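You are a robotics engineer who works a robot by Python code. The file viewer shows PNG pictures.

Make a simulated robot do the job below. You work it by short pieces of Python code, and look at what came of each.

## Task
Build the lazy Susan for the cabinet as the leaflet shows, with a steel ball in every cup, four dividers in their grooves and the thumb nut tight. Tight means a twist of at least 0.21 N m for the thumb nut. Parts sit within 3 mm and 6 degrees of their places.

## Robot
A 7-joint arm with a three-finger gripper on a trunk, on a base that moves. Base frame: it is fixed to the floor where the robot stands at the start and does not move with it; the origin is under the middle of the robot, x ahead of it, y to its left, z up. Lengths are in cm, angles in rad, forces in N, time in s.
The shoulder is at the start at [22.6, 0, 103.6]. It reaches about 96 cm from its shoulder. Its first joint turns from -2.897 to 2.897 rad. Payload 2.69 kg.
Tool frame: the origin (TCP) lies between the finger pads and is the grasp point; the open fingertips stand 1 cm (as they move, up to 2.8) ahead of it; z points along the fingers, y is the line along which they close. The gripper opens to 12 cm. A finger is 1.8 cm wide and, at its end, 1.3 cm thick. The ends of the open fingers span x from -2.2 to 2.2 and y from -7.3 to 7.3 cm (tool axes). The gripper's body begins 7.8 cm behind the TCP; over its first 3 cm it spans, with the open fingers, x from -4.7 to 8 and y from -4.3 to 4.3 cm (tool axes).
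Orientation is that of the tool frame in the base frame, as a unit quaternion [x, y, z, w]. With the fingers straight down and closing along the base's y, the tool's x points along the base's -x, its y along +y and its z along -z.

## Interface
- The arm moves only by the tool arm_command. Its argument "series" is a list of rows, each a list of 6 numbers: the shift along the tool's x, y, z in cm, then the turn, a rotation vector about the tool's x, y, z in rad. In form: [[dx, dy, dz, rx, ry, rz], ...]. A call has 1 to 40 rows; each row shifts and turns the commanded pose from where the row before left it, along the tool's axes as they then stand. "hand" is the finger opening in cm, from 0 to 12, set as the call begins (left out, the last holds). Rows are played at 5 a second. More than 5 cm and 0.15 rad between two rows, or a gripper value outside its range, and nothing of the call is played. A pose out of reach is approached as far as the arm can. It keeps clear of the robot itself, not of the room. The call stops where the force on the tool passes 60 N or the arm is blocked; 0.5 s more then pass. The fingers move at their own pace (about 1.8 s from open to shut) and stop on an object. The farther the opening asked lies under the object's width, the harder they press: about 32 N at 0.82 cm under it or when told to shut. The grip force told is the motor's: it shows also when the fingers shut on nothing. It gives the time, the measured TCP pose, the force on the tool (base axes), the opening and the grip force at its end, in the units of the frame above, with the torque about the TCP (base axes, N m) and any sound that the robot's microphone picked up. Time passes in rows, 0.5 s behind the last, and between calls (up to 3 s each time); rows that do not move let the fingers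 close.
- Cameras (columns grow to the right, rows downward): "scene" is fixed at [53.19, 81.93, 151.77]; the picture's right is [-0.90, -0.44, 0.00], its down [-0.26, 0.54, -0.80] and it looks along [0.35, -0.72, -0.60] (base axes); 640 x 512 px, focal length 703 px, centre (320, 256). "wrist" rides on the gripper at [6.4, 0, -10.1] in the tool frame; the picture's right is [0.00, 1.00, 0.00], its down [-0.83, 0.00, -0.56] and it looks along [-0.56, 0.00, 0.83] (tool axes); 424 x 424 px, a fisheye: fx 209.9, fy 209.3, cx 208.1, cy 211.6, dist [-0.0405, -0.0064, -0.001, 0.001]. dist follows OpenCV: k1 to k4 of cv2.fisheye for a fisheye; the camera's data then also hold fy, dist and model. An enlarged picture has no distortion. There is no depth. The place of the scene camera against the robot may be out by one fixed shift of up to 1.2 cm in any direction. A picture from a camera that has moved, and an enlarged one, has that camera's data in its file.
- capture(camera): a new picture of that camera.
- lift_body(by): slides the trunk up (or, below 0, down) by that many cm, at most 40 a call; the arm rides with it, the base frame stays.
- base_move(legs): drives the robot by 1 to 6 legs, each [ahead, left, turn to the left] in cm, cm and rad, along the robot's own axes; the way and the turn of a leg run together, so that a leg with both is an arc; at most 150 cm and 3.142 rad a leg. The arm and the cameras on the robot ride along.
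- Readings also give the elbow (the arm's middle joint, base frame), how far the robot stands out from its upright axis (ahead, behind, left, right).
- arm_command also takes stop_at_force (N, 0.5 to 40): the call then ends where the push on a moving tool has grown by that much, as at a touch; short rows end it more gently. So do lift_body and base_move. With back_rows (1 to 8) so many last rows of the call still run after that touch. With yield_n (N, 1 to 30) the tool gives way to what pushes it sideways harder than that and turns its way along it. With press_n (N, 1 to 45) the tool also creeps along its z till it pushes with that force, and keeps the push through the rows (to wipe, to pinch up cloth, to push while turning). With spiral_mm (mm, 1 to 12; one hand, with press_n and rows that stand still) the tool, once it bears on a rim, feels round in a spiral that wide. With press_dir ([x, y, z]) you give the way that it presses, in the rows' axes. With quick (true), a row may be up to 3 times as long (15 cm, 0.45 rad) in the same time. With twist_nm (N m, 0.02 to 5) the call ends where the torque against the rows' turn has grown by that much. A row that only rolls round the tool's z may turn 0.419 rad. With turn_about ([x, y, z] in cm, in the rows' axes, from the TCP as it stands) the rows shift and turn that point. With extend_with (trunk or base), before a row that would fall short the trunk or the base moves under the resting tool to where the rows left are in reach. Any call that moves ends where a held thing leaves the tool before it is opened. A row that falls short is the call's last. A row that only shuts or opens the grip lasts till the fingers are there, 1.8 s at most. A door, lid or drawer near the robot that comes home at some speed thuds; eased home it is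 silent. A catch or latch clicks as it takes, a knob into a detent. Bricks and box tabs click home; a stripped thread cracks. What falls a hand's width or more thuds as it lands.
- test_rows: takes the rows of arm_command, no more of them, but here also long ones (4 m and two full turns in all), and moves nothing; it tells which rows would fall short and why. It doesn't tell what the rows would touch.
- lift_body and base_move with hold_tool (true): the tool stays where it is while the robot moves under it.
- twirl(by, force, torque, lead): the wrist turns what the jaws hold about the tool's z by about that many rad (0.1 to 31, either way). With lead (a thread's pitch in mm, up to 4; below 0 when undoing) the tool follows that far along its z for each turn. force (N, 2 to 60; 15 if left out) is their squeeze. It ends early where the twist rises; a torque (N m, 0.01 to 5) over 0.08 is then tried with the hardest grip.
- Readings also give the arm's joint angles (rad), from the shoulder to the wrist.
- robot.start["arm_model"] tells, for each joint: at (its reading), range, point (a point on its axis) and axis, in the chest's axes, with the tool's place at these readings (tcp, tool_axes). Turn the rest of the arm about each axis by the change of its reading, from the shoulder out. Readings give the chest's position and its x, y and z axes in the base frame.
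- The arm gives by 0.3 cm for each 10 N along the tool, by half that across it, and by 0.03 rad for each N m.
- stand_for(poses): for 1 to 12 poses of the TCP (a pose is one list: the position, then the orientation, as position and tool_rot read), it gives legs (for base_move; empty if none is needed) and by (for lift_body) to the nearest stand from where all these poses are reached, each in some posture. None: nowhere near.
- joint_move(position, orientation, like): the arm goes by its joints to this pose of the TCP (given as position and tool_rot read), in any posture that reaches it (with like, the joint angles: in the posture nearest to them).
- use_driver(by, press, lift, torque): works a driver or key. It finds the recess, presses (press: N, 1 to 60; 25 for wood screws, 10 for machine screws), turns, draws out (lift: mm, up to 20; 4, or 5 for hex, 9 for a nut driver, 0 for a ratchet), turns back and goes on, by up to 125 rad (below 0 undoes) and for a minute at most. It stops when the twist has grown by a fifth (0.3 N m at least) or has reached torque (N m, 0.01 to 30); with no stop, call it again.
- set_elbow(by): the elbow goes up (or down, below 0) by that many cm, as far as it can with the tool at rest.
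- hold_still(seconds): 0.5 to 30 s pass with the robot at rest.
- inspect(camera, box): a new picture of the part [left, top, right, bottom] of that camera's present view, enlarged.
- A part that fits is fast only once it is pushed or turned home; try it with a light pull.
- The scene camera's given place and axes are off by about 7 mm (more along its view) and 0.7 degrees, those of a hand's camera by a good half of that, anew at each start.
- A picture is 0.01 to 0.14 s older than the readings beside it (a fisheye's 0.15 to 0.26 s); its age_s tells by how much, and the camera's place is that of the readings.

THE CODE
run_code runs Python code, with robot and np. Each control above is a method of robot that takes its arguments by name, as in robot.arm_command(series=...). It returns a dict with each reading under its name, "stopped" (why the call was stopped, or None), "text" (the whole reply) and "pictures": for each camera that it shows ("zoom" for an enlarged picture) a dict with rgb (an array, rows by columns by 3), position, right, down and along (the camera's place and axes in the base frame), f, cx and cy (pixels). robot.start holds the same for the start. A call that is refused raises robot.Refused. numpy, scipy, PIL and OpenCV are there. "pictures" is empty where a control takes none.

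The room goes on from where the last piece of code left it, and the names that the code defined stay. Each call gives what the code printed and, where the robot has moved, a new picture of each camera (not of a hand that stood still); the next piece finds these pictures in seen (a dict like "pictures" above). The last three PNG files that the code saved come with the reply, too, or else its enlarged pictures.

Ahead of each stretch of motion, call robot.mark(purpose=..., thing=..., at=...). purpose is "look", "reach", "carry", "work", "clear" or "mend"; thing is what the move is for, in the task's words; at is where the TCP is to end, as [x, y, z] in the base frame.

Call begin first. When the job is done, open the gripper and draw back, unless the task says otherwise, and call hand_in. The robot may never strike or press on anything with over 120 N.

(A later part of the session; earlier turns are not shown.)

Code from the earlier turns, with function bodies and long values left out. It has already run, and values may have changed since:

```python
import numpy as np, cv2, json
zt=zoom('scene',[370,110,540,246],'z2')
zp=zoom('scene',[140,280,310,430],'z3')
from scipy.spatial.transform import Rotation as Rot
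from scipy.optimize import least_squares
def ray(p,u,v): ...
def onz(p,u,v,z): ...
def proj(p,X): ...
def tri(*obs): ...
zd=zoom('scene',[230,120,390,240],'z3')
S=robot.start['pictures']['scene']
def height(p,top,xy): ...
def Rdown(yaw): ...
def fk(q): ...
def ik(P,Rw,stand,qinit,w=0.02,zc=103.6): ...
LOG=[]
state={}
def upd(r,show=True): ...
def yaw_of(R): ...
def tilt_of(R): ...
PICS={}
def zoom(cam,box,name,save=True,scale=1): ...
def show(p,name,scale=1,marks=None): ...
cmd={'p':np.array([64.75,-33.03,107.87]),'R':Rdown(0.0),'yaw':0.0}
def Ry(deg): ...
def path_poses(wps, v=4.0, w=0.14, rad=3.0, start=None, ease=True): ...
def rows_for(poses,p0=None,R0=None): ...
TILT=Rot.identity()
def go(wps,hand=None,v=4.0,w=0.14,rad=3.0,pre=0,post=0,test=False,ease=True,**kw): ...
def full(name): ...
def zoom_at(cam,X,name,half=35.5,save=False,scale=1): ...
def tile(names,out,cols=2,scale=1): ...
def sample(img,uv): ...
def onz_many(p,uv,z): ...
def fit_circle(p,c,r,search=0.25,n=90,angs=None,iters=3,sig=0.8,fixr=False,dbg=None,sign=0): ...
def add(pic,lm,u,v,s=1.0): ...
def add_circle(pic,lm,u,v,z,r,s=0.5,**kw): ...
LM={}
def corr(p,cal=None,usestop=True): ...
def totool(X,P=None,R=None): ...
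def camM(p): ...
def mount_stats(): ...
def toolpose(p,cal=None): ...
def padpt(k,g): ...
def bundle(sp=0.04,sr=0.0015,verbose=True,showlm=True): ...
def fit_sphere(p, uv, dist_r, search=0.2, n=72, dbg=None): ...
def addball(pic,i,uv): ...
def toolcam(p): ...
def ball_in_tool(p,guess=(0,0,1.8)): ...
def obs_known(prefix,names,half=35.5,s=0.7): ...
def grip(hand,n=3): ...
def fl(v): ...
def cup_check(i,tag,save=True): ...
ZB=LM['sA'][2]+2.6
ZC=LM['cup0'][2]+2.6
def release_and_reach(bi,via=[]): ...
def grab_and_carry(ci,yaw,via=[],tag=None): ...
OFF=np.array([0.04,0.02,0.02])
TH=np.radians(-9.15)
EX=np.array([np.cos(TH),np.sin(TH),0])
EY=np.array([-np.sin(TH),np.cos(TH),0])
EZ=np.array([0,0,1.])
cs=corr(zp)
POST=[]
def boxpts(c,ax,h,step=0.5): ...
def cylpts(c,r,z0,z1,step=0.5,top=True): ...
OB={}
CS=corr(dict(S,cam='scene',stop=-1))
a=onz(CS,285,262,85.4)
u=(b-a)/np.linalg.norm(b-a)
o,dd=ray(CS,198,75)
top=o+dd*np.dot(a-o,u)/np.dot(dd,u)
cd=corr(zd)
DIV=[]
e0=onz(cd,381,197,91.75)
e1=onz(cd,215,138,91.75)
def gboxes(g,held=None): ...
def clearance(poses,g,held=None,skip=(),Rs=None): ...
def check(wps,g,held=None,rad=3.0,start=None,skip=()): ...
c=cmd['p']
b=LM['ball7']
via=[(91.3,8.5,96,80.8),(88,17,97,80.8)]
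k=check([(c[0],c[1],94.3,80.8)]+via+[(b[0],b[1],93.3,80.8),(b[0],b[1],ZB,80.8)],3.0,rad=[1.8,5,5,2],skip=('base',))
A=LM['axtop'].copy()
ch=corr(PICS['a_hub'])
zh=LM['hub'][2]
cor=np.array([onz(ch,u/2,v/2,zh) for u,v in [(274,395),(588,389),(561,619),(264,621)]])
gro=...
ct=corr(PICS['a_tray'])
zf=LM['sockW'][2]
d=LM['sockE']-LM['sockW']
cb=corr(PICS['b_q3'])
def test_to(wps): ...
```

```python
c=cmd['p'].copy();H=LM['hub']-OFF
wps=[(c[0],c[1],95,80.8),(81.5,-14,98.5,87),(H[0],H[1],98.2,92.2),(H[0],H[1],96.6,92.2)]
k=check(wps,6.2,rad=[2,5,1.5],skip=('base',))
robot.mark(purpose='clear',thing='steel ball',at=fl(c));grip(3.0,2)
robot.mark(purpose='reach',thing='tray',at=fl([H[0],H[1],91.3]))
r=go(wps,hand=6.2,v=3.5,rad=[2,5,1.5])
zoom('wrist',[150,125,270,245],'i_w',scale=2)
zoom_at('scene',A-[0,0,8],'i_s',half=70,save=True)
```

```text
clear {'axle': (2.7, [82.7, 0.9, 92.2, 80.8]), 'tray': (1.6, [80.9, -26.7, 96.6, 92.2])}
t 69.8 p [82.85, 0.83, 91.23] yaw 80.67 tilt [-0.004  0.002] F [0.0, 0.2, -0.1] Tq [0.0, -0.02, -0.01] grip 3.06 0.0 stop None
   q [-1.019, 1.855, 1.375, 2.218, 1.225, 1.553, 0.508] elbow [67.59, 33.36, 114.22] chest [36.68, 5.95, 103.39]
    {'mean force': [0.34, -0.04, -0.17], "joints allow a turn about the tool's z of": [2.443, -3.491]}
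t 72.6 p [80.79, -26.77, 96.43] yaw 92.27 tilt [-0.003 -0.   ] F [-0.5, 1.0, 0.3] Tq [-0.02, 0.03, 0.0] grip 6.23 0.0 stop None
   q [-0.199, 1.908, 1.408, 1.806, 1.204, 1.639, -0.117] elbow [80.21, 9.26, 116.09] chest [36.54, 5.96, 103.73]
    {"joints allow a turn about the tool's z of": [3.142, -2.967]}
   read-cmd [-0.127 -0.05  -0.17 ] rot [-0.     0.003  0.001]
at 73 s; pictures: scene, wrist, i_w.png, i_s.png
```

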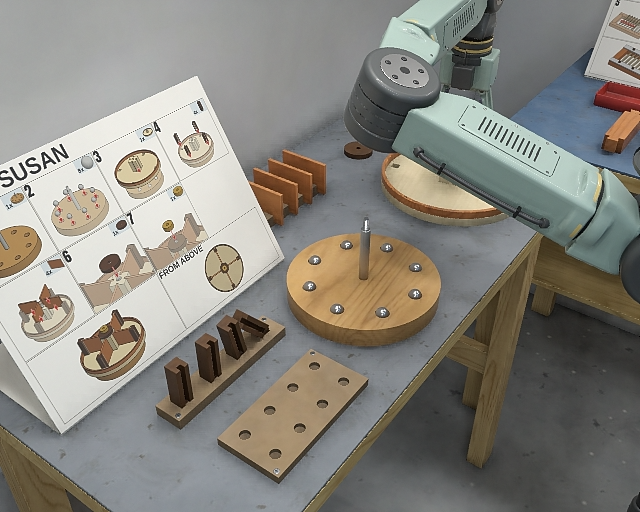

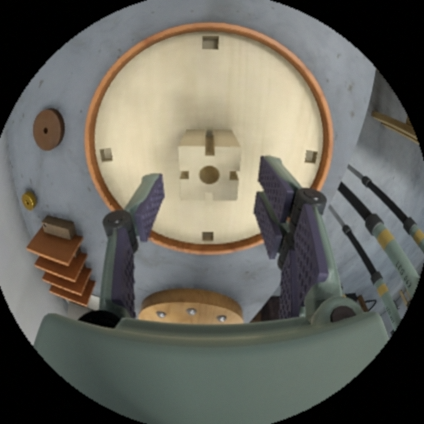

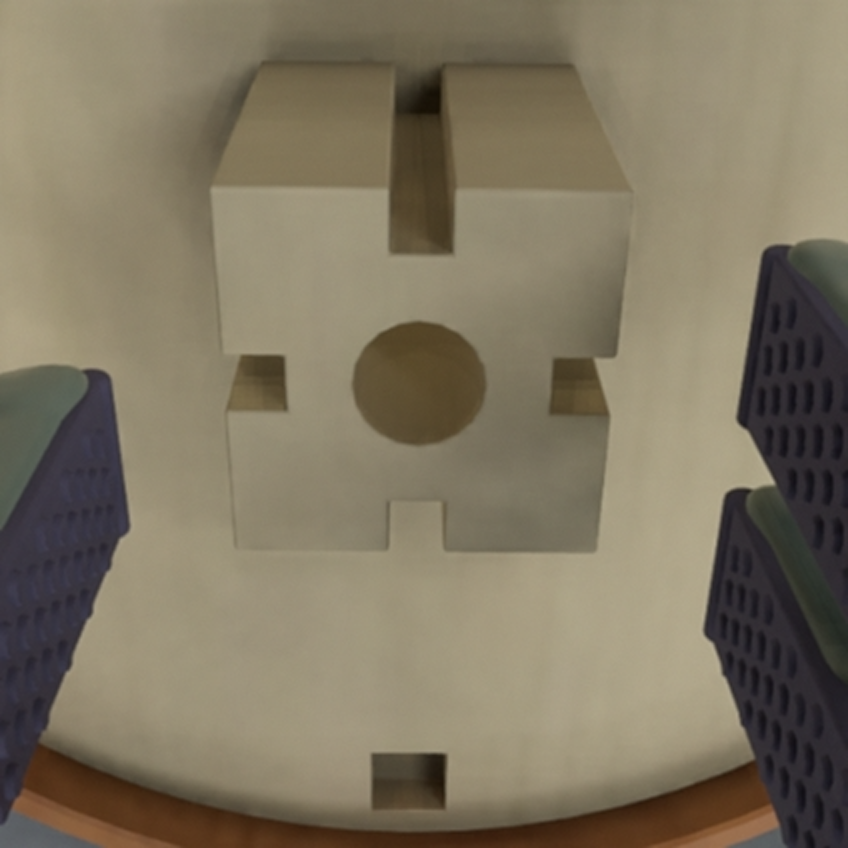

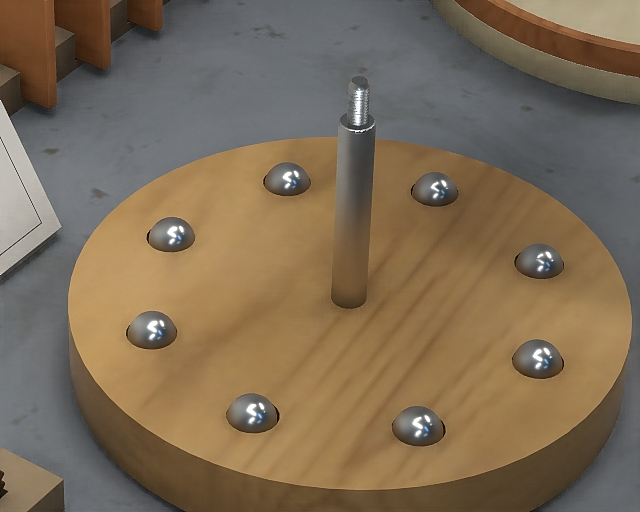

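```python
print('base moved?',proj(corr(PICS['i_s']),LM['axtop']))
add_circle('i_w','hub',210,192,93,0.737)
p=zoom_at('wrist',LM['cap'],'i_cap');p=zoom('wrist',[0,165,71,236],'i_nut',save=False);p=zoom('wrist',[15,205,115,305],'i_div',save=False)
zoom_at('wrist',LM['sockE'],'i_sE');zoom_at('wrist',LM['sockW'],'i_sW');zoom('wrist',[175,8,246,79],'i_sS',save=False)
tile(['i_cap','i_nut','i_div','i_sE','i_sW','i_sS'],'t1',cols=3)
t=toolcam(PICS['i_w']);zz=state['p'][2]-LM['hub'][2]
for dz in (-0.1,0,0.1,0.2):
    cor=np.array([onz(t,u/2,v/2,zz+dz) for u,v in [(212,187),(633,191),(596,552),(236,549)]]);print(zz+dz,cor.mean(0),np.linalg.norm(cor-np.roll(cor,1,0),axis=1),np.degrees(np.arctan2(*(cor[1]-cor[0]+cor[2]-cor[3])[:2])))
```

```text
base moved? [[358.254  80.274]]
i_w hub [ 80.768 -27.152  93.   ] 0.733 0.005
3.3913868530572784 [ 0.238 -0.06   3.391] [4.258 4.254 4.257 4.278] -0.04240489620123274
3.4913868530572785 [ 0.193 -0.059  3.491] [4.29  4.285 4.288 4.309] -0.042404896201226325
3.5913868530572786 [ 0.149 -0.058  3.591] [4.321 4.316 4.319 4.34 ] -0.04240489620124352
3.6913868530572786 [ 0.104 -0.058  3.691] [4.352 4.347 4.351 4.372] -0.042404896201228365
at 73 s; pictures: t1.png
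```

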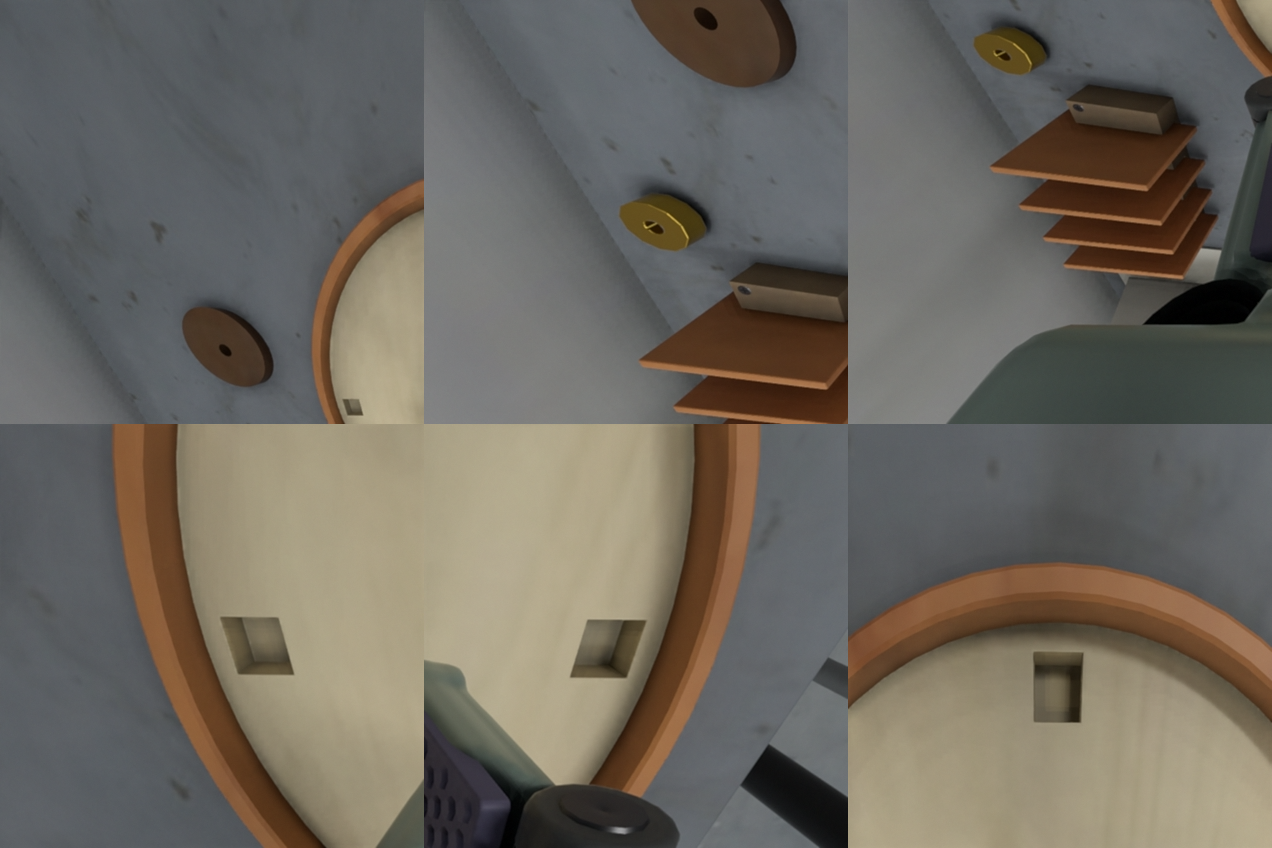

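```python
def diag(q):
    q=np.array(q,float);h=lambda p:np.r_[p,1];x=np.cross(np.cross(h(q[0]),h(q[2])),np.cross(h(q[1]),h(q[3])));return x[:2]/x[2]
add('i_sE','sockE',*diag([(220.5,193),(277.5,193),(294.5,251),(238,250.5)]),1.0)
add('i_sW','sockW',*diag([(163.5,195),(222.5,196),(204.5,254),(146,253.5)]),1.0)
add('i_sS','sockS',*diag([(185.5,228),(235.5,229),(233.5,298),(185.5,297.5)]),1.0);add('a_tray','sockS',*diag(np.array([(90,457),(129,456),(131,485),(94,487)])/2),1.0)
add('i_nut','cap',281.5,18.5,1.0)
add('i_nut','nut',230,227.5,1.5);add('a_far','nut',146.3,223,1.0)
bundle(sp=0.07,sr=0.0018)
tp,tR=toolpose(PICS['i_w']);print(tp,cmd['p'],state['p'],'hub in tool',tR.T@(LM['hub']-tp))
```

```text
w [-0.1426, 0.2313, 0.0786, -0.0055, 0.0005, -0.0036] [0.019 0.167 0.243 0.002 0.002 0.001]
s [0.1196, 0.3451, 0.0674, 0.0021, -0.0128, -0.0119] [0.172 0.274 0.315 0.002 0.002 0.001]
pad [ 1.898  1.732 -2.308  2.285  0.011  1.298] [0.012 0.013 0.296 0.299 0.009 0.012]
stop 1 [-0.025 -0.013  0.017] [-0.697 -0.754 -0.414]
stop 2 [-0.067  0.018 -0.068] [-0.99   1.371  1.238]
stop 3 [ 0.022  0.044 -0.008] [-0.438  2.029  0.992]
stop 4 [ 0.032 -0.036  0.125] [ 0.716 -0.811 -0.286]
stop 6 [-0.    -0.023 -0.056] [ 0.722  0.278 -2.256]
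stop 36 [0.034 0.01  0.014] [ 0.408 -0.591  0.14 ]
axtop [83.041  8.737 98.882] [0.061 0.054 0.301]
ball0 [82.168 25.674 87.207] [0.049 0.051 0.304]
ball1 [77.732 26.4   87.188] [0.046 0.053 0.306]
ball3 [78.443 30.852 87.191] [0.05  0.064 0.305]
ball5 [79.159 35.3   87.201] [0.055 0.075 0.305]
ball6 [84.321 39.03  87.213] [0.066 0.087 0.306]
ball7 [79.871 39.749 87.212] [0.061 0.087 0.305]
cap [101.329 -30.327  86.451] [0.093 0.089 0.306]
cup0 [88.432  2.846 88.665] [0.059 0.06  0.304]
cup1 [82.686  0.719 88.665] [0.046 0.062 0.304]
cup2 [77.119  3.29  88.665] [0.038 0.056 0.304]
cup3 [74.99   9.052 88.665] [0.036 0.047 0.304]
cup4 [77.558 14.611 88.664] [0.039 0.043 0.304]
cup5 [83.308 16.746 88.665] [0.048 0.044 0.304]
cup6 [88.874 14.171 88.665] [0.06  0.046 0.304]
cup7 [90.993  8.412 88.664] [0.065 0.053 0.304]
hub [ 80.936 -26.737  92.921] [0.057 0.061 0.299]
nut [109.388 -19.968  87.053] [0.691 0.29  0.563]
sA [83.424 23.748 86.576] [0.052 0.048 0.306]
sB [78.623 41.674 86.56 ] [0.064 0.093 0.306]
sC [92.122 21.284 87.002] [0.13  0.064 0.326]
sD [92.614 40.391 86.924] [0.095 0.094 0.312]
sockE [ 92.025 -26.336  86.892] [0.08  0.075 0.307]
sockS [ 81.343 -37.801  86.971] [0.076 0.081 0.331]
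sockW [ 69.896 -27.172  86.915] [0.068 0.067 0.304]
rms 0.24045736996510364 []
pad res [-0.5 -0.2 -0.1  1.8 -0.4  0.9 -0.2 -0.8  0.2 -0.6 -0.4  0.1  0.1  0.7  0.4 -0.5  0.6 -1.4 -0.3  1.1 -0.3  1.  -0.3 -1.4  0.5  2.6  0.3  0.   1.3 -0.7 -0.1
  0.5]
[ 80.875 -26.607  96.525] [ 80.917 -26.72   96.6  ] [ 80.79 -26.77  96.43] hub in tool [ 0.132 -0.06   3.604]
at 73 s; pictures: none, as the robot has not moved
```

```python
c=cmd['p']+np.array([0.06,-0.11,0])
r=go([(c[0],c[1],91.4,92.2)],v=2.5)
r=grip(3.4,4)
p=zoom('wrist',[160,160,260,260],'j_w',scale=2)
```

```text
t 74.1 p [80.84, -26.87, 91.38] yaw 92.27 tilt [-0.003 -0.003] F [0.9, -0.2, 0.0] Tq [0.01, -0.04, 0.03] grip 6.23 0.1 stop None
   q [-0.199, 1.838, 1.48, 1.857, 1.288, 1.578, -0.141] elbow [81.23, 9.43, 113.3] chest [36.54, 5.95, 103.69]
    {"joints allow a turn about the tool's z of": [3.142, -2.967]}
   read-cmd [-0.137 -0.04  -0.02 ] rot [-0.003  0.003  0.001]
t 75.6 p [80.84, -26.86, 91.38] yaw 92.27 tilt [-0.003 -0.003] F [-0.9, -0.1, 0.2] Tq [-0.08, -0.14, 0.0] grip 4.38 30.2 stop None
   q [-0.199, 1.838, 1.48, 1.857, 1.288, 1.578, -0.14] elbow [81.23, 9.43, 113.3] chest [36.55, 5.95, 103.69]
    {'mean force': [0.26, 0.02, 0.16], "joints allow a turn about the tool's z of": [3.142, -2.967]}
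at 76 s; pictures: scene, wrist, j_w.png
```

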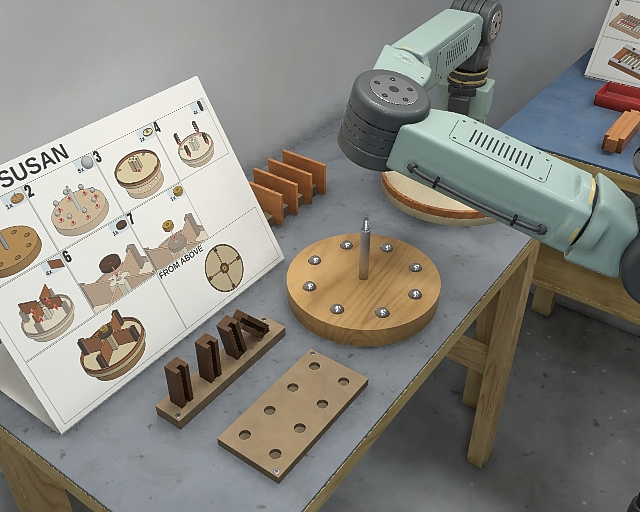

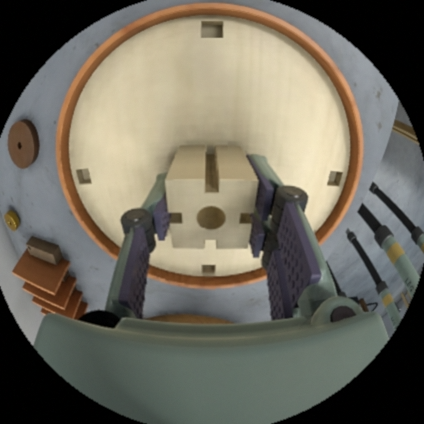

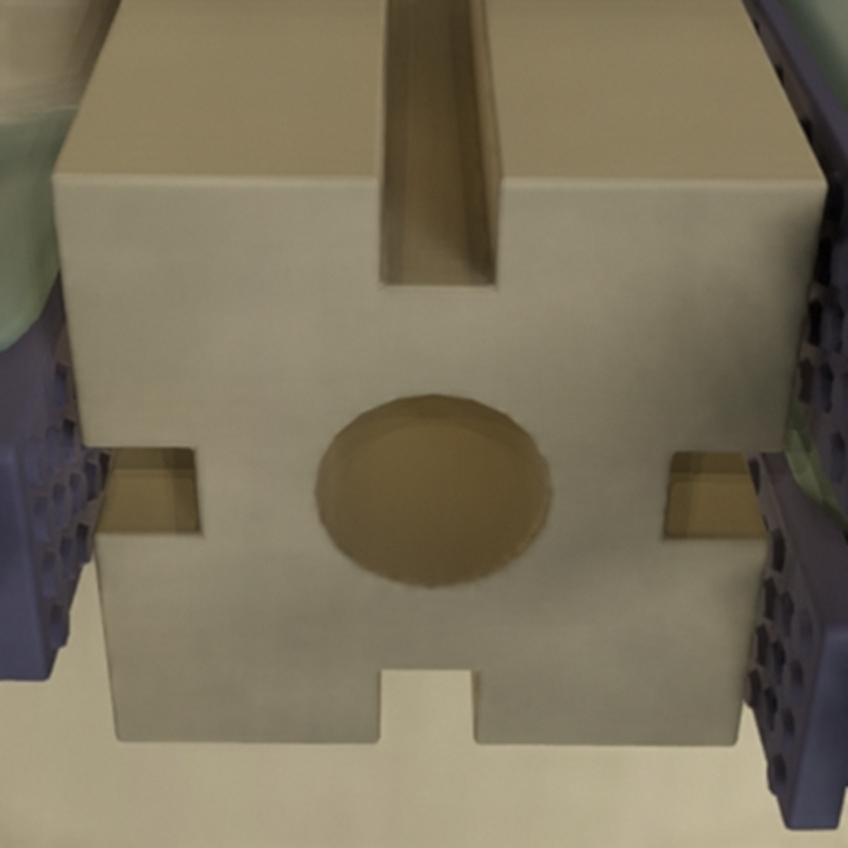

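```python
def pnp(t,pts3,uvs,x0):
    f=lambda x:(proj(t,Rot.from_rotvec(x[3:]).apply(pts3)+x[:3])-uvs).ravel()
    s=least_squares(f,x0);return s.x,np.abs(s.fun).max()
t=toolcam(PICS['j_w'])
hp=np.array([(2.19,-2.19,0),(2.19,2.19,0),(-2.19,2.19,0),(-2.19,-2.19,0)])
x,e=pnp(t,hp,np.array([(54,177),(829,182),(737,745),(117,741)])/2,np.array([0,0,-1.5,0,0,0.]));print(x,e)
print('bore',fit_circle(t,x[:3],0.737))
HUBT=x[:3].copy()
Aq=np.array([83.02,8.735,0])
yaw=40
dxy=Ry(yaw).apply([HUBT[0],HUBT[1],0]);tg=Aq-dxy-np.array([0.06,0.02,0]);c=cmd['p'].copy()
wps=[(c[0],c[1],97,92.2),(81.8,-11,107,72),(tg[0],tg[1],107,yaw),(tg[0],tg[1],105.6,yaw)]
poses=path_poses(wps,1,0.05,[4,5,1.2])
print(min((q[2]-5.96-98.9) for q in poses if np.hypot(*(q[:2]-Aq[:2]))<13.5), min((q[2]-5.96-89.5) for q in poses if np.hypot(*(q[:2]-Aq[:2]))<24))
go(wps,v=3,rad=[4,5,1.2],test=True)
robot.mark(purpose='carry',thing='tray',at=fl([tg[0],tg[1],95.45]))
r=go(wps,v=3,rad=[4,5,1.2],post=2)
p=zoom('wrist',[160,160,260,260],'k_w',save=False)
zoom('scene',[260,130,460,330],'k_s',scale=1.5)
```

```text
[-0.009  0.016 -1.504  0.008  0.002  0.004] 0.7457449727026813
bore (array([-0.02 ,  0.012, -1.504]), np.float64(0.7552126836030119), 0.003461217587270915)
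0.7399999999999949 8.958436238778518
17 rows
every row is in reach
t 79.5 p [83.06, 8.74, 105.48] yaw 40.13 tilt [-0.005  0.002] F [0.2, 0.0, -6.2] Tq [-0.01, -0.04, -0.01] grip 4.38 29.7 stop None
   q [-1.171, 1.894, 1.051, 2.009, 1.033, 1.873, 1.433] elbow [62.61, 35.72, 116.73] chest [36.57, 5.95, 103.69]
    {'mean force': [-0.13, -0.37, -6.51], "joints allow a turn about the tool's z of": [1.571, -0.698]}
   read-cmd [ 0.097  0.043 -0.12 ] rot [0.002 0.005 0.002]
at 80 s; pictures: scene, wrist, k_s.png
```

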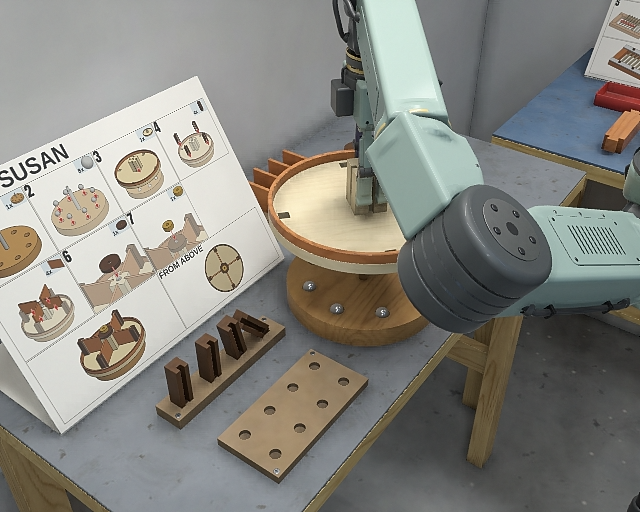

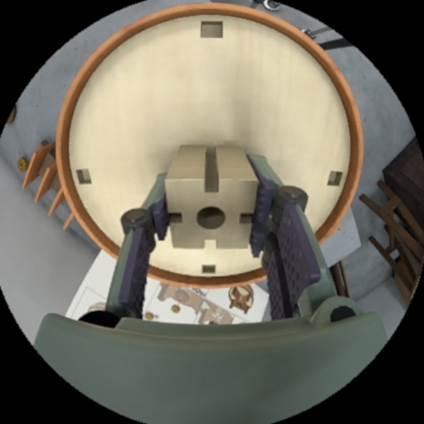

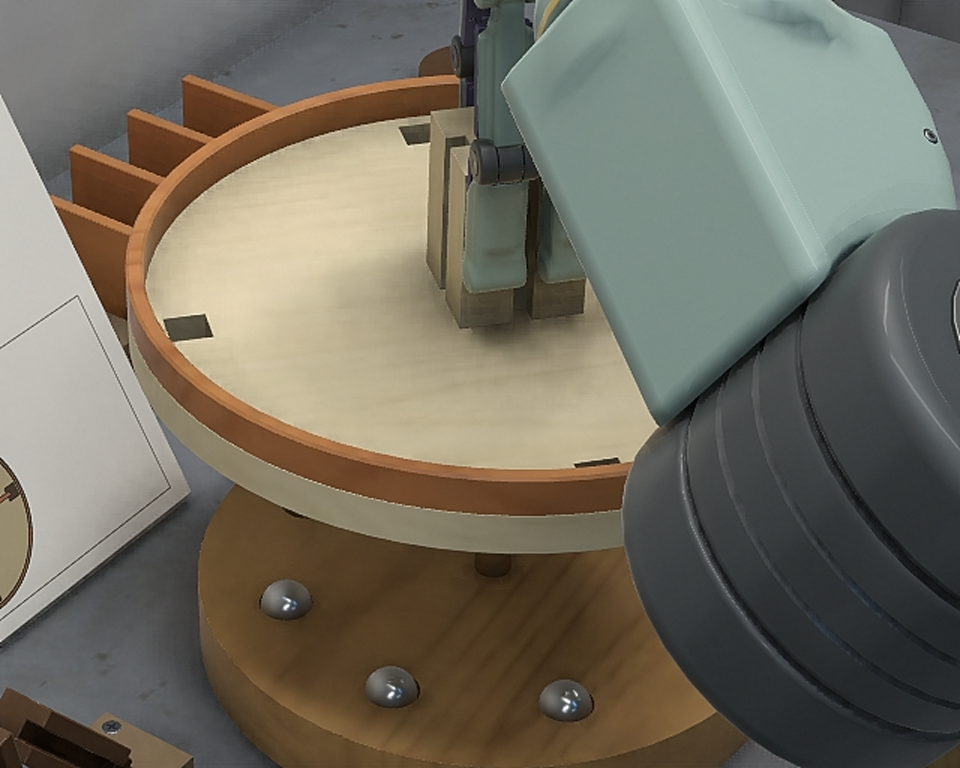

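```python
p=zoom('scene',[262,170,392,274],'k_s2',scale=2);cs=corr(p)
zfl=state['p'][2]+1.504-5.99
print(zfl)
for dz in (-0.1,0,0.1):
    print(dz,fit_circle(cs,np.array([83.04,8.74,zfl+dz-1.5]),12.6,search=0.3,angs=np.arange(55,125,2),fixr=False))
ct=corr(zt);print('orig bottom',fit_circle(ct,np.array([80.94,-26.74,85.42]),12.6,search=0.3,angs=np.arange(45,165,2)))
t=toolcam(PICS['k_w']);print('bore',fit_circle(t,HUBT,0.737))
print('pred',proj(cs,[state['p']+state['R'].apply(np.array(q)+HUBT) for q in [(-2.19,2.19,6),(-2.19,-2.19,6),(2.19,2.19,6),(-2.19,-2.19,0),(-11.05,0,6)]])*2)
```

```text
100.99400000000001
-0.1 (array([83.158,  8.636, 99.394]), np.float64(13.017477631003738), 0.004503735194279379)
0 (array([82.317,  8.68 , 99.494]), np.float64(12.889621727358728), 0.014724986532191231)
0.1 (array([82.632,  7.358, 99.594]), np.float64(13.970970664305643), 0.04449065516651274)
orig bottom (array([ 80.924, -26.88 ,  85.42 ]), np.float64(13.08728071107259), 0.018019299766383057)
bore (array([-0.013, -0.   , -1.504]), np.float64(0.740545528769487), 0.0028028219247846486)
pred [[ 916.769  451.413]
 [ 830.626  280.444]
 [1234.201  409.404]
 [ 840.058 -108.068]
 [ 224.94   448.45 ]]
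at 80 s; pictures: k_s2.png
```

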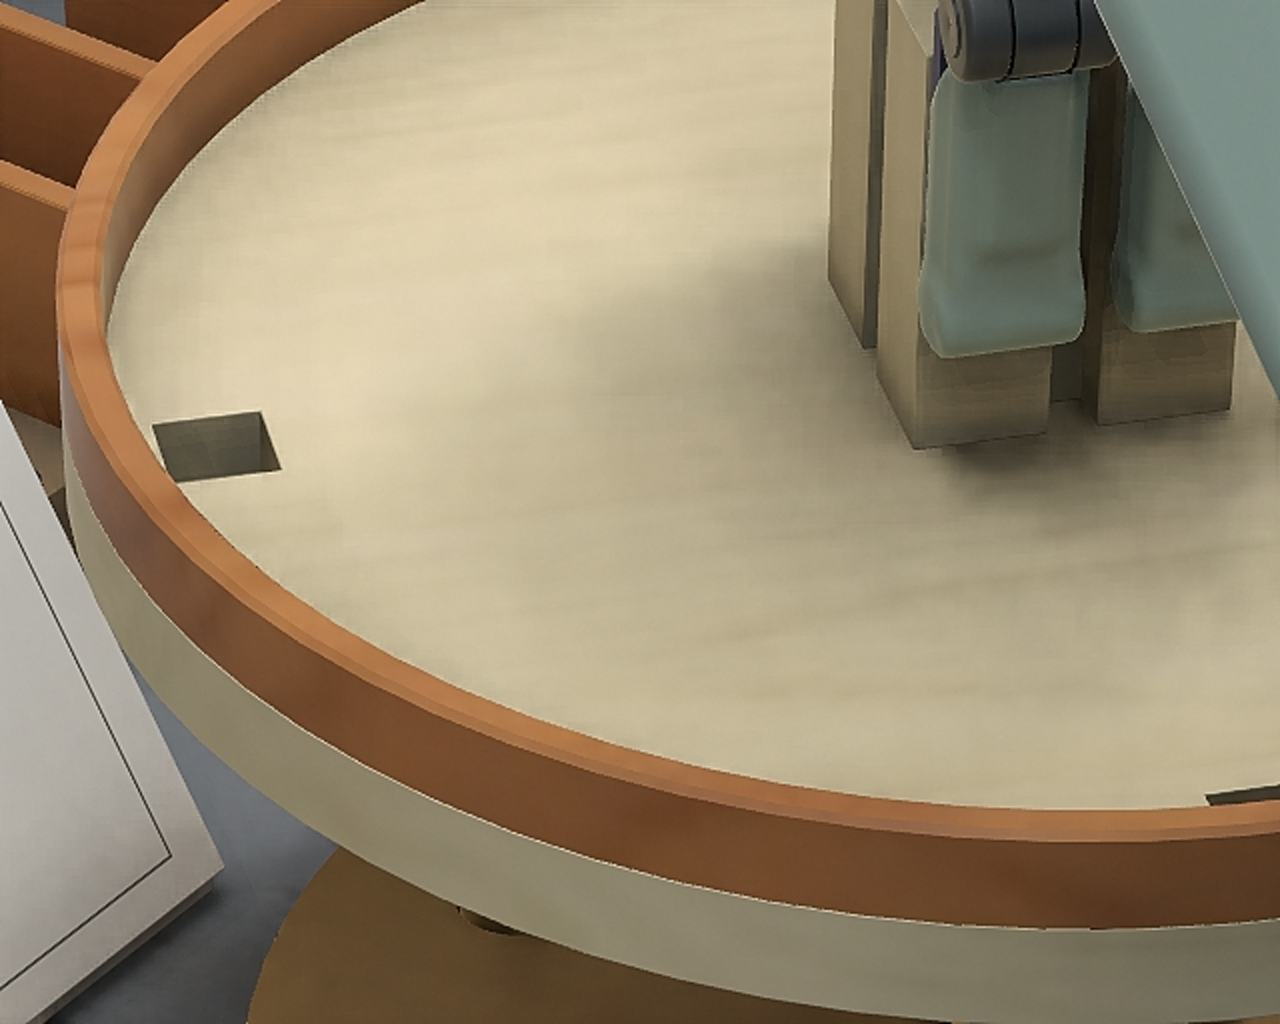

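```python
c=cmd['p']+np.array([-0.04,-0.02,0])
r=go([(c[0],c[1],104.5,40),(c[0],c[1],101.8,40)],v=0.6,rad=0.5,stop_at_force=4)
```

```text
t 81.7 p [83.13, 8.61, 102.67] yaw 40.13 tilt [-0.007  0.002] F [-0.8, 0.0, -5.4] Tq [-0.01, 0.02, 0.03] grip 4.38 29.7 stop stopped in row 8: the force on the tool changed by as much as was asked; the commanded pose now lies on the row's line, as far along as the tool got
   q [-1.183, 1.868, 1.094, 2.059, 1.068, 1.827, 1.426] elbow [62.53, 36.44, 115.9] chest [36.57, 6.08, 103.51]
    {"joints allow a turn about the tool's z of": [1.571, -0.873], 'stopped in row 8': "the force on the tool changed by as much as was asked; the commanded pose now lies on the row's line, as far along as the tool got"}
clock: 81.7
position: [83.13, 8.61, 102.67]
tool_rot: [-0.343, 0.939, 0.002, -0.003]
wrist_force: [-0.8, 0.0, -5.4]
torque: [-0.01, 0.02, 0.03]
grip_width: 4.38
grip_force: 29.7
joint angles: [-1.183, 1.868, 1.094, 2.059, 1.068, 1.827, 1.426]
elbow: [62.53, 36.44, 115.9]
joints allow a turn about the tool's z of: [1.571, -0.873]
trunk travel left (down, up): [-61.2, 0.1]
robot x, y, heading: [24.06, 5.81, -0.001]
stands out: [64.2, 30.6, 37.1, 30.6]
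chest position: [36.57, 6.08, 103.51]
chest axes: [[1.0, -0.0007, -0.0004], [0.0007, 1.0, 0.0], [0.0004, 0.0, 1.0]]
stopped in row 8: the force on the tool changed by as much as was asked; the commanded pose now lies on the row's line, as far along as the tool got
at 82 s; pictures: scene, wrist
```

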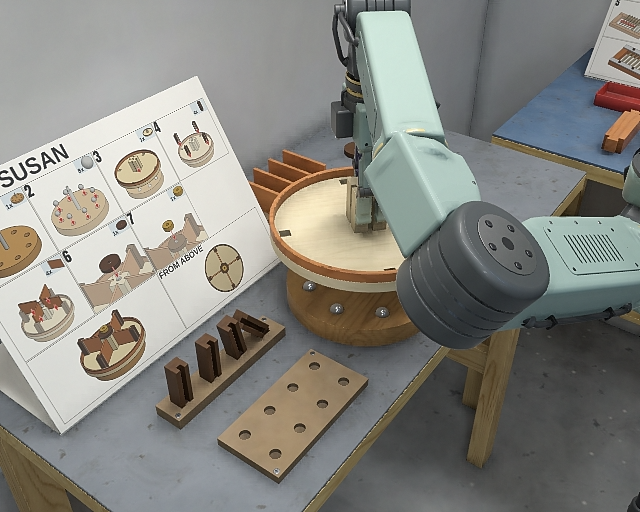

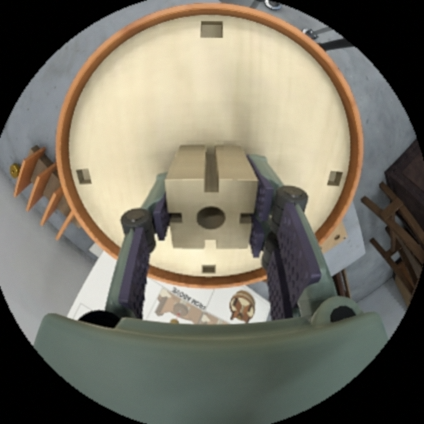

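```python
p=zoom('scene',[296,170,402,255],'l_s2',scale=2);cs=corr(p)
print('pred',proj(cs,[state['p']+state['R'].apply(np.array(q)+HUBT) for q in [(-2.19,2.19,6),(-2.19,-2.19,6),(2.19,2.19,6),(-2.19,-2.19,0),(-11.05,0,6)]])*2)
print(state['p']+state['R'].apply([-0.01,0,6.0]))
```

```text
pred [[ 705.461  758.657]
 [ 602.316  546.266]
 [1086.511  705.859]
 [ 612.314   87.867]
 [-124.594  756.272]]
[83.096  8.627 96.67 ]
at 82 s; pictures: l_s2.png
```

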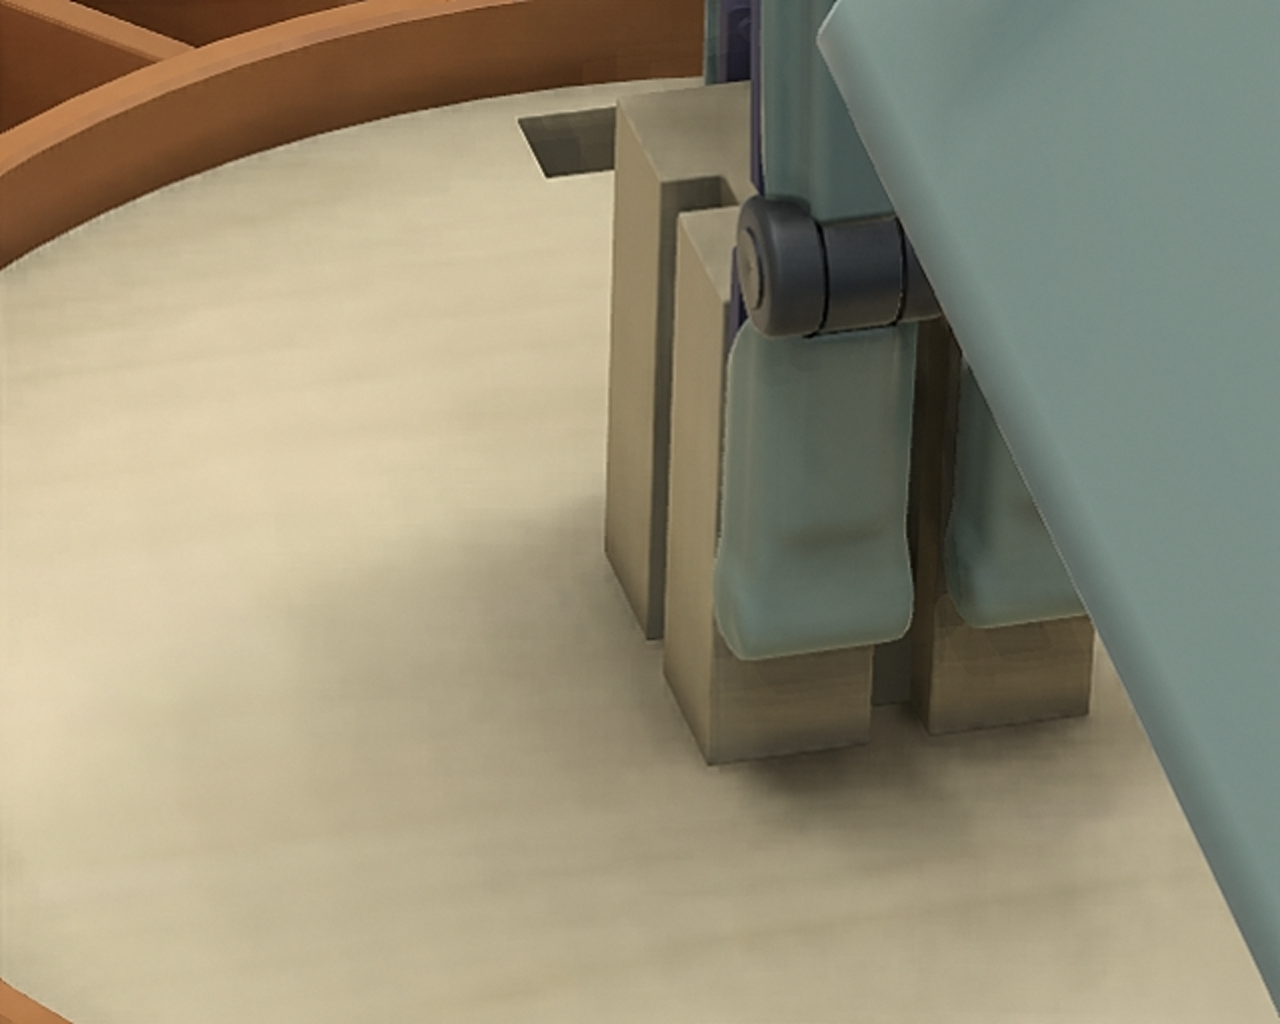

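```python
def sync():
    y=yaw_of(state['R']); y+=360*round((cmd['yaw']-y)/360)
    cmd.update(p=state['p'].copy(),yaw=y,R=Ry(y)*TILT)
robot.mark(purpose='work',thing='tray',at=[83.0,8.7,95.45])
r=upd(robot.arm_command(series=[[0.]*6]*10,press_n=6,spiral_mm=2));print(r['text']);sync()
```

```text
t 94.1 p [83.08, 8.61, 95.35] yaw 39.99 tilt [-0.003  0.001] F [-1.1, 0.3, -3.1] Tq [0.11, 0.16, -0.04] grip 4.38 30.0 stop stopped in row 10: it sank and bears again, or is held from two sides; the commanded pose is now the measured one
   q [-1.196, 1.773, 1.223, 2.173, 1.203, 1.737, 1.4] elbow [62.43, 37.27, 112.18] chest [36.57, 6.05, 103.51]
    {'mean force': [0.58, -0.85, -4.14], "joints allow a turn about the tool's z of": [1.571, -1.745], 'the tool went since the first touch': [0.09, -0.15, -0.01], 'stopped in row 10': 'it sank and bears again, or is held from two sides; the commanded pose is now the measured one'}
clock: 94.1
position: [83.08, 8.61, 95.35]
tool_rot: [-0.342, 0.94, 0.001, -0.001]
wrist_force: [-1.1, 0.3, -3.1]
mean force: [0.58, -0.85, -4.14]
torque: [0.11, 0.16, -0.04]
grip_width: 4.38
grip_force: 30.0
joint angles: [-1.196, 1.773, 1.223, 2.173, 1.203, 1.737, 1.4]
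elbow: [62.43, 37.27, 112.18]
joints allow a turn about the tool's z of: [1.571, -1.745]
the tool went since the first touch: [0.09, -0.15, -0.01]
trunk travel left (down, up): [-61.2, 0.1]
robot x, y, heading: [24.08, 5.8, -0.002]
stands out: [64.2, 30.6, 38.1, 30.6]
chest position: [36.57, 6.05, 103.51]
chest axes: [[1.0, -0.0013, -0.0002], [0.0013, 1.0, 0.0], [0.0002, 0.0, 1.0]]
stopped in row 10: it sank and bears again, or is held from two sides; the commanded pose is now the measured one
at 94 s; pictures: scene, wrist
```

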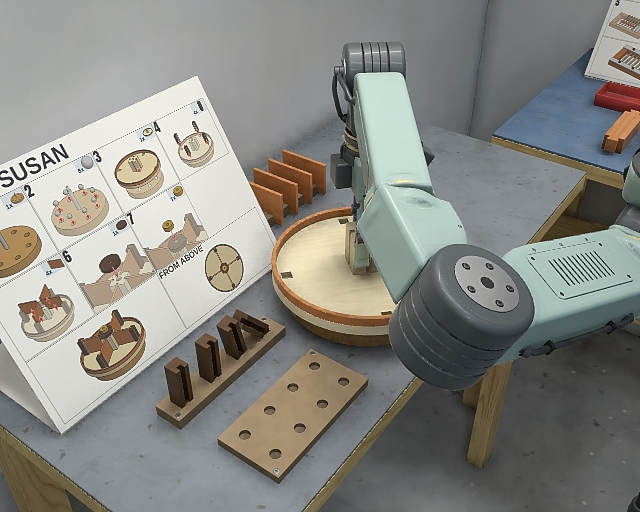

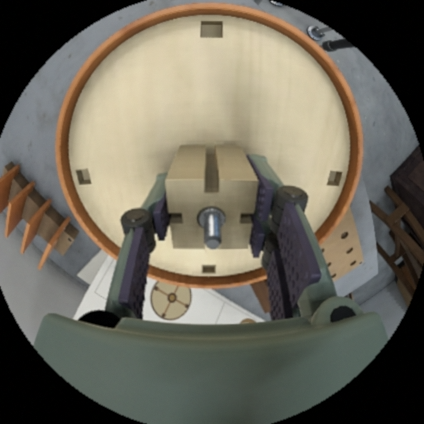

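```python
zoom('wrist',[170,180,255,265],'n_w',scale=2)
a=corr(zp);b=corr(PICS['c_p1'])
C={}
for n,p1,p2 in [('++',(404,62),(129,308)),('+-',(437,36),(89,249)),('--',(476,56),(158,248)),('-+',(441,82),(195,309)),('b-+',(451,197),(308,230)),('b--',(482,171),(289,183))]:
    X,e=tri((a,*p1),(b,*p2));C[n]=X;print(n,X,e)
print(np.linalg.norm(C['++']-C['+-']),np.linalg.norm(C['--']-C['+-']),np.linalg.norm(C['--']-C['-+']),np.linalg.norm(C['++']-C['-+']))
ms=corr(PICS['m_s'])
# post frame: origin at the shoulder's centre, x away from the groove, z up
def postfit(cam,items,x0,pri=None):
    P=np.array([i[0] for i in items],float);U=np.array([i[1] for i in items],float)
    def f(x):
        r=(proj(cam,Rot.from_rotvec(x[3:]).apply(P)+x[:3])-U).ravel()
        return r if pri is None else np.r_[r,pri(x)]
    s=least_squares(f,x0);return s.x,s.fun
h=0.975
it0=[((h,-h,6),(446,350)),((-h,-h,6),(586,417)),((-h,h,6),(497,586)),((-h,-.34,6),(563,473)),((-.3,-.34,6),(511,451)),((-.3,.34,6),(477,510)),((-h,.34,6),(527,537)),((-h,-h,0),(836,547)),((-h,h,0),(755,705)),((-h,-.34,0),(812,596)),((-h,.34,0),(780,656))]
it0=[(p,np.array(u)/2) for p,u in it0]
P0=np.mean([C[k] for k in('++','+-','--','-+')],0);print('post0 was',P0)
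R0=Rot.from_rotvec(-EX*0.6)*Rot.from_euler('z',TH)
x,res=postfit(ms,it0,np.r_[P0[0],P0[1],87.5,R0.as_rotvec()],pri=lambda x:[np.dot(x[:3]-P0,EX)/0.03])
Rp=Rot.from_rotvec(x[3:]);print(x[:3],np.round(res,1));M=Rp.as_matrix();print(np.array([EX,EY,EZ])@M,np.degrees(np.arccos(M[2,2])),'top',x[:3]+6*M[:,2],'low edge',x[:3]+h*M[:,1])
P0POSE=(x[:3].copy(),Rp)
it1=[((h,-h,6),(319,420)),((h,h,6),(197,550)),((-h,h,6),(340,623)),((-h,-h,6),(462,494)),((-h,h,0),(457,964)),((-h,-h,0),(571,836)),((h,h,0),(317,886))]
it1=[(p,np.array(u)/2) for p,u in it1]
x,res=postfit(ms,it1,np.r_[P0[:2]+5*EY[:2],87,0,0,TH],pri=lambda x:[(x[2]-86.97)/0.02])
M=Rot.from_rotvec(x[3:]).as_matrix();print(x[:3],np.round(res,1),np.array([EX,EY,EZ])@M)
```

```text
++ [92.306 24.214 92.911] [0.03, 0.03]
+- [91.973 22.34  92.917] [0.02, 0.02]
-- [90.09  22.643 92.884] [0.04, 0.04]
-+ [90.456 24.584 92.893] [0.0, 0.0]
b-+ [90.394 24.509 87.003] [0.02, 0.02]
b-- [90.077 22.662 86.987] [0.02, 0.02]
1.9033715215902383 1.9067934269045543 1.9747745514253754 1.8873639147113361
post0 was [91.206 23.445 92.901]
[91.262 23.783 87.582] [-0.6 -1.1  0.5  1.7  1.5  1.3 -2.2  1.  -0.9 -0.7  0.9 -1.   0.7 -1.6  0.3 -0.2  0.   0.4 -1.   1.2  0.8 -1.1  0. ]
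[[ 1.    -0.003 -0.006]
 [ 0.006  0.769  0.639]
 [ 0.003 -0.639  0.769]] 39.7100407012381 top [91.836 27.573 92.198] low edge [91.378 24.524 86.959]
[92.154 28.28  86.969] [-0.1 -0.9 -0.  -0.8  0.2  1.5 -0.1 -0.3 -0.4  0.3 -0.3 -0.6  0.7  0.7 -0.1] [[ 1.    -0.005 -0.012]
 [ 0.007  0.978  0.207]
 [ 0.01  -0.207  0.978]]
at 94 s; pictures: n_w.png
```

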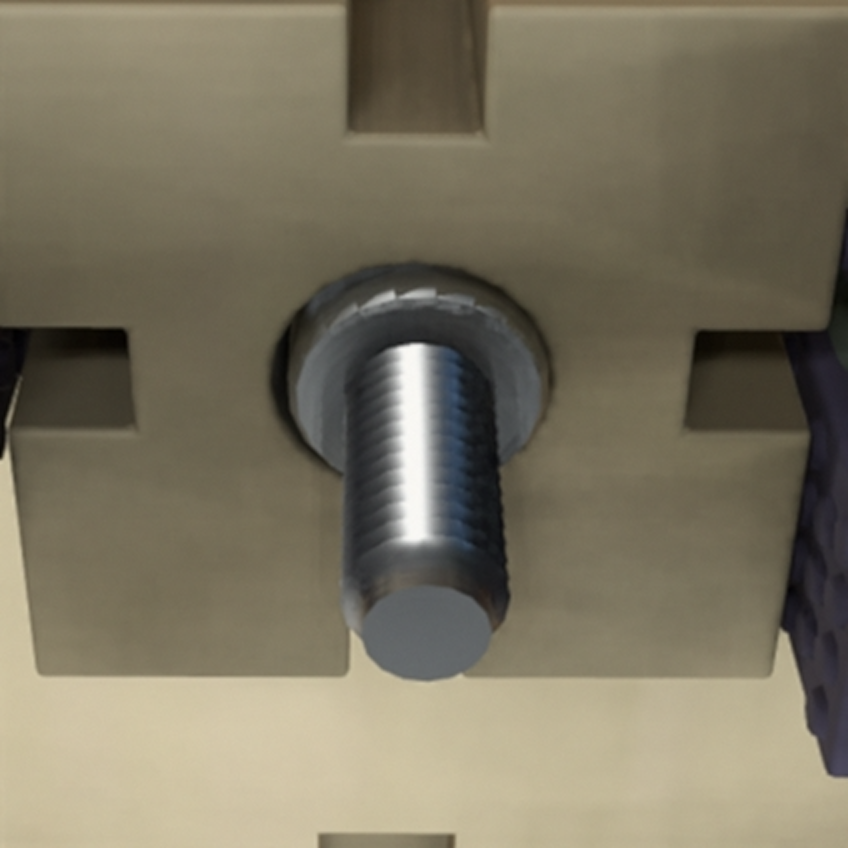

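```python
cmd['pitch']=0.0
def RR(q): return Ry(q[3])*Rot.from_euler('y',q[4] if len(q)>4 else 0,degrees=True)*TILT
def path_poses(wps,v=4.0,w=0.14,rad=3.0,start=None,ease=True):
    f5=lambda q:np.r_[np.array(q,float),np.zeros(5-len(q))]
    s=np.r_[cmd['p'],cmd['yaw'],cmd['pitch']] if start is None else f5(start)
    P=[s]+[f5(q) for q in wps]
    def L(a,b): return max(np.linalg.norm((b-a)[:3])/v,np.radians(np.linalg.norm((b-a)[3:]))/w,1e-9)
    pts=[P[0]]
    for i in range(1,len(P)-1):
        a,b,c=P[i-1],P[i],P[i+1]
        la=max(np.linalg.norm((b-a)[:3]),1e-6);lc=max(np.linalg.norm((c-b)[:3]),1e-6)
        ri=rad[i-1] if hasattr(rad,'__len__') else rad
        A=b+(a-b)*min(0.5 if i>1 else 0.9,ri/la);C=b+(c-b)*min(0.5 if i<len(P)-2 else 0.9,ri/lc)
        for t in np.linspace(0,1,15): pts.append((1-t)**2*A+2*t*(1-t)*b+t*t*C)
    pts.append(P[-1]);pts=np.array(pts)
    cum=np.r_[0,np.cumsum([L(pts[i],pts[i+1]) for i in range(len(pts)-1)])]
    tot=cum[-1];n=max(1,int(np.ceil(tot)))
    while True:
        wts=np.array([min(1,(i+1)/2.5,(n-i)/3.5) for i in range(n)]) if ease else np.ones(n)
        if wts.sum()>=tot: break
        n+=1
    ss=np.cumsum(wts)/wts.sum()*tot
    return [np.array([np.interp(x,cum,pts[:,k]) for k in range(5)]) for x in ss]
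def rows_for(poses,p0=None,R0=None):
    p=cmd['p'].copy() if p0 is None else p0; R=cmd['R'] if R0 is None else R0; rows=[]
    for q in poses:
        Rn=RR(q);d=R.inv().apply(q[:3]-p); rv=(R.inv()*Rn).as_rotvec()
        rows.append([round(float(x),5) for x in np.r_[d,rv]]); p=q[:3].copy(); R=Rn
    return rows,p,R
def go(wps,hand=None,v=4.0,w=0.14,rad=3.0,pre=0,post=0,test=False,ease=True,**kw):
    poses=path_poses(wps,v,w,rad,ease=ease)
    rows,p,R=rows_for(poses)
    rows=[[0.]*6]*pre+rows+[[0.]*6]*post
    if test:
        print(len(rows),'rows',robot.test_rows(series=rows)['text']);return
    a=dict(series=rows,**kw)
    if hand is not None: a['hand']=hand
    r=upd(robot.arm_command(**a))
    if r['stopped'] is None:
        cmd.update(p=p,R=R,yaw=float(poses[-1][3]),pitch=float(poses[-1][4]))
        print('   read-cmd',state['p']-cmd['p'],'rot',(state['R']*cmd['R'].inv()).as_rotvec())
    else:
        # the commanded pose lies on the path, as far along as the tool got
        dense=path_poses(wps,0.02,0.002,rad,ease=False);k=int(np.argmin([np.linalg.norm(q[:3]-state['p']) for q in dense]));q=dense[k]
        cmd.update(p=q[:3].copy(),R=RR(q),yaw=float(q[3]),pitch=float(q[4]))
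    LOG[-1]['cmd']=(cmd['p'].copy(),cmd['R'])
    return r
def sync():
    # after a call that sets the commanded pose to the measured one
    cmd.update(p=state['p'].copy(),R=state['R'])
def check(wps,g,held=None,rad=3.0,start=None,skip=()):
    poses=path_poses(wps,1.0,0.05,rad,start=start,ease=False);c=clearance(poses,g,held,skip,Rs=[RR(q) for q in poses])
    print('clear',{k:(v[0],np.round(poses[v[1]],1).tolist()) for k,v in c.items()});return c
sync()
AXL=np.array([83.02,8.735,0]);ZF=90.92
OB['tray']=np.vstack([cylpts(AXL,13,89.4,92.15,top=False),cylpts(AXL,12.3,90.9,90.92)]);OB['hub']=boxpts(AXL+[0,0,93.9],Rot.from_euler('z',40,degrees=True).as_matrix().T,np.array([2.2,2.2,3.]))
del OB['base']
b0,Rp=P0POSE;u0=Rp.as_matrix()[:,2];top0=b0+6*u0
YP=90+np.degrees(TH);PIT=23.7
Rg=RR((0,0,0,YP,PIT));zt_=Rg.as_matrix()[:,2]
G0=top0-2.0*u0-zt_*(2.35-0.6)-0.08*EX
print('grasp',G0,'z axis',zt_)
pre=G0-zt_*4.5
c=cmd['p'].copy()
wps=[(c[0],c[1],102.5,40,0),(89,24,101,YP-5,PIT-5),(*pre,YP,PIT)]
check(wps,5.6,rad=[3,4],skip=('hub',));go(wps+[(*G0,YP,PIT)],rad=[3,4,1],test=True)
check([(*G0,YP,PIT)],3.2,start=(*pre,YP,PIT))
```

```text
grasp [91.677 27.017 92.261] z axis [-0.064 -0.397 -0.916]
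clear {'post0': (2.0, [92.0, 28.8, 96.4, 80.8, 23.7]), 'post1': (1.9, [92.0, 28.8, 96.4, 80.8, 23.7]), 'post2': (3.1, [92.0, 28.8, 96.4, 80.8, 23.7]), 'axle': (1.8, [83.8, 10.4, 102.2, 44.3, 2.2]), 'tray': (3.0, [83.1, 8.6, 96.3, 40.0, 0.0])}
12 rows every row is in reach
clear {'post0': (0.6, [91.7, 27.0, 92.3, 80.8, 23.7]), 'post1': (0.6, [91.7, 27.0, 92.3, 80.8, 23.7]), 'post2': (2.4, [91.7, 27.4, 93.1, 80.8, 23.7]), 'tray': (3.7, [91.7, 27.0, 92.3, 80.8, 23.7])}
at 94 s; pictures: scene, wrist
```

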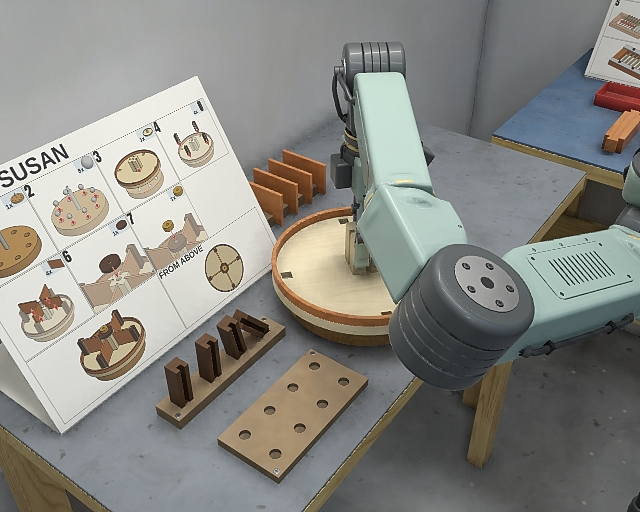

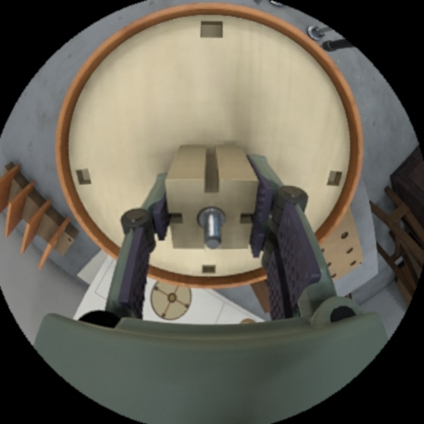

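```python
robot.mark(purpose='clear',thing='tray',at=fl([c[0],c[1],103]))
grip(5.6,2)
robot.mark(purpose='mend',thing='post',at=fl(G0))
r=go([(c[0],c[1],103,40,0),(89,24,101.5,YP-5,PIT-5),(*pre,YP,PIT)],v=3.2,rad=[2.2,4])
zoom('wrist',[150,120,270,240],'o_w',scale=2)
zoom('scene',[200,270,306,355],'o_s',scale=1.5)
```

```text
t 95.0 p [83.08, 8.65, 95.35] yaw 40.13 tilt [-0.004  0.001] F [0.0, 0.6, -0.5] Tq [0.02, -0.01, -0.01] grip 5.53 0.1 stop None
   q [-1.196, 1.773, 1.223, 2.171, 1.203, 1.737, 1.4] elbow [62.27, 37.24, 111.83] chest [36.54, 6.07, 103.52]
    {'mean force': [-0.29, 0.05, -0.82], "joints allow a turn about the tool's z of": [1.571, -1.745]}
t 97.8 p [91.71, 28.74, 96.37] yaw 81.13 tilt [-0.063 -0.399] F [-0.2, 0.4, 0.0] Tq [0.01, -0.02, 0.02] grip 5.53 0.0 stop None
   q [-1.346, 1.744, 1.391, 1.457, 0.995, 1.756, 1.501] elbow [57.88, 39.95, 110.5] chest [36.43, 6.01, 103.56]
    {"joints allow a turn about the tool's z of": [1.571, -1.92]}
   read-cmd [-0.255 -0.062 -0.012] rot [-0.002  0.001  0.005]
at 98 s; pictures: scene, wrist, o_w.png, o_s.png
```

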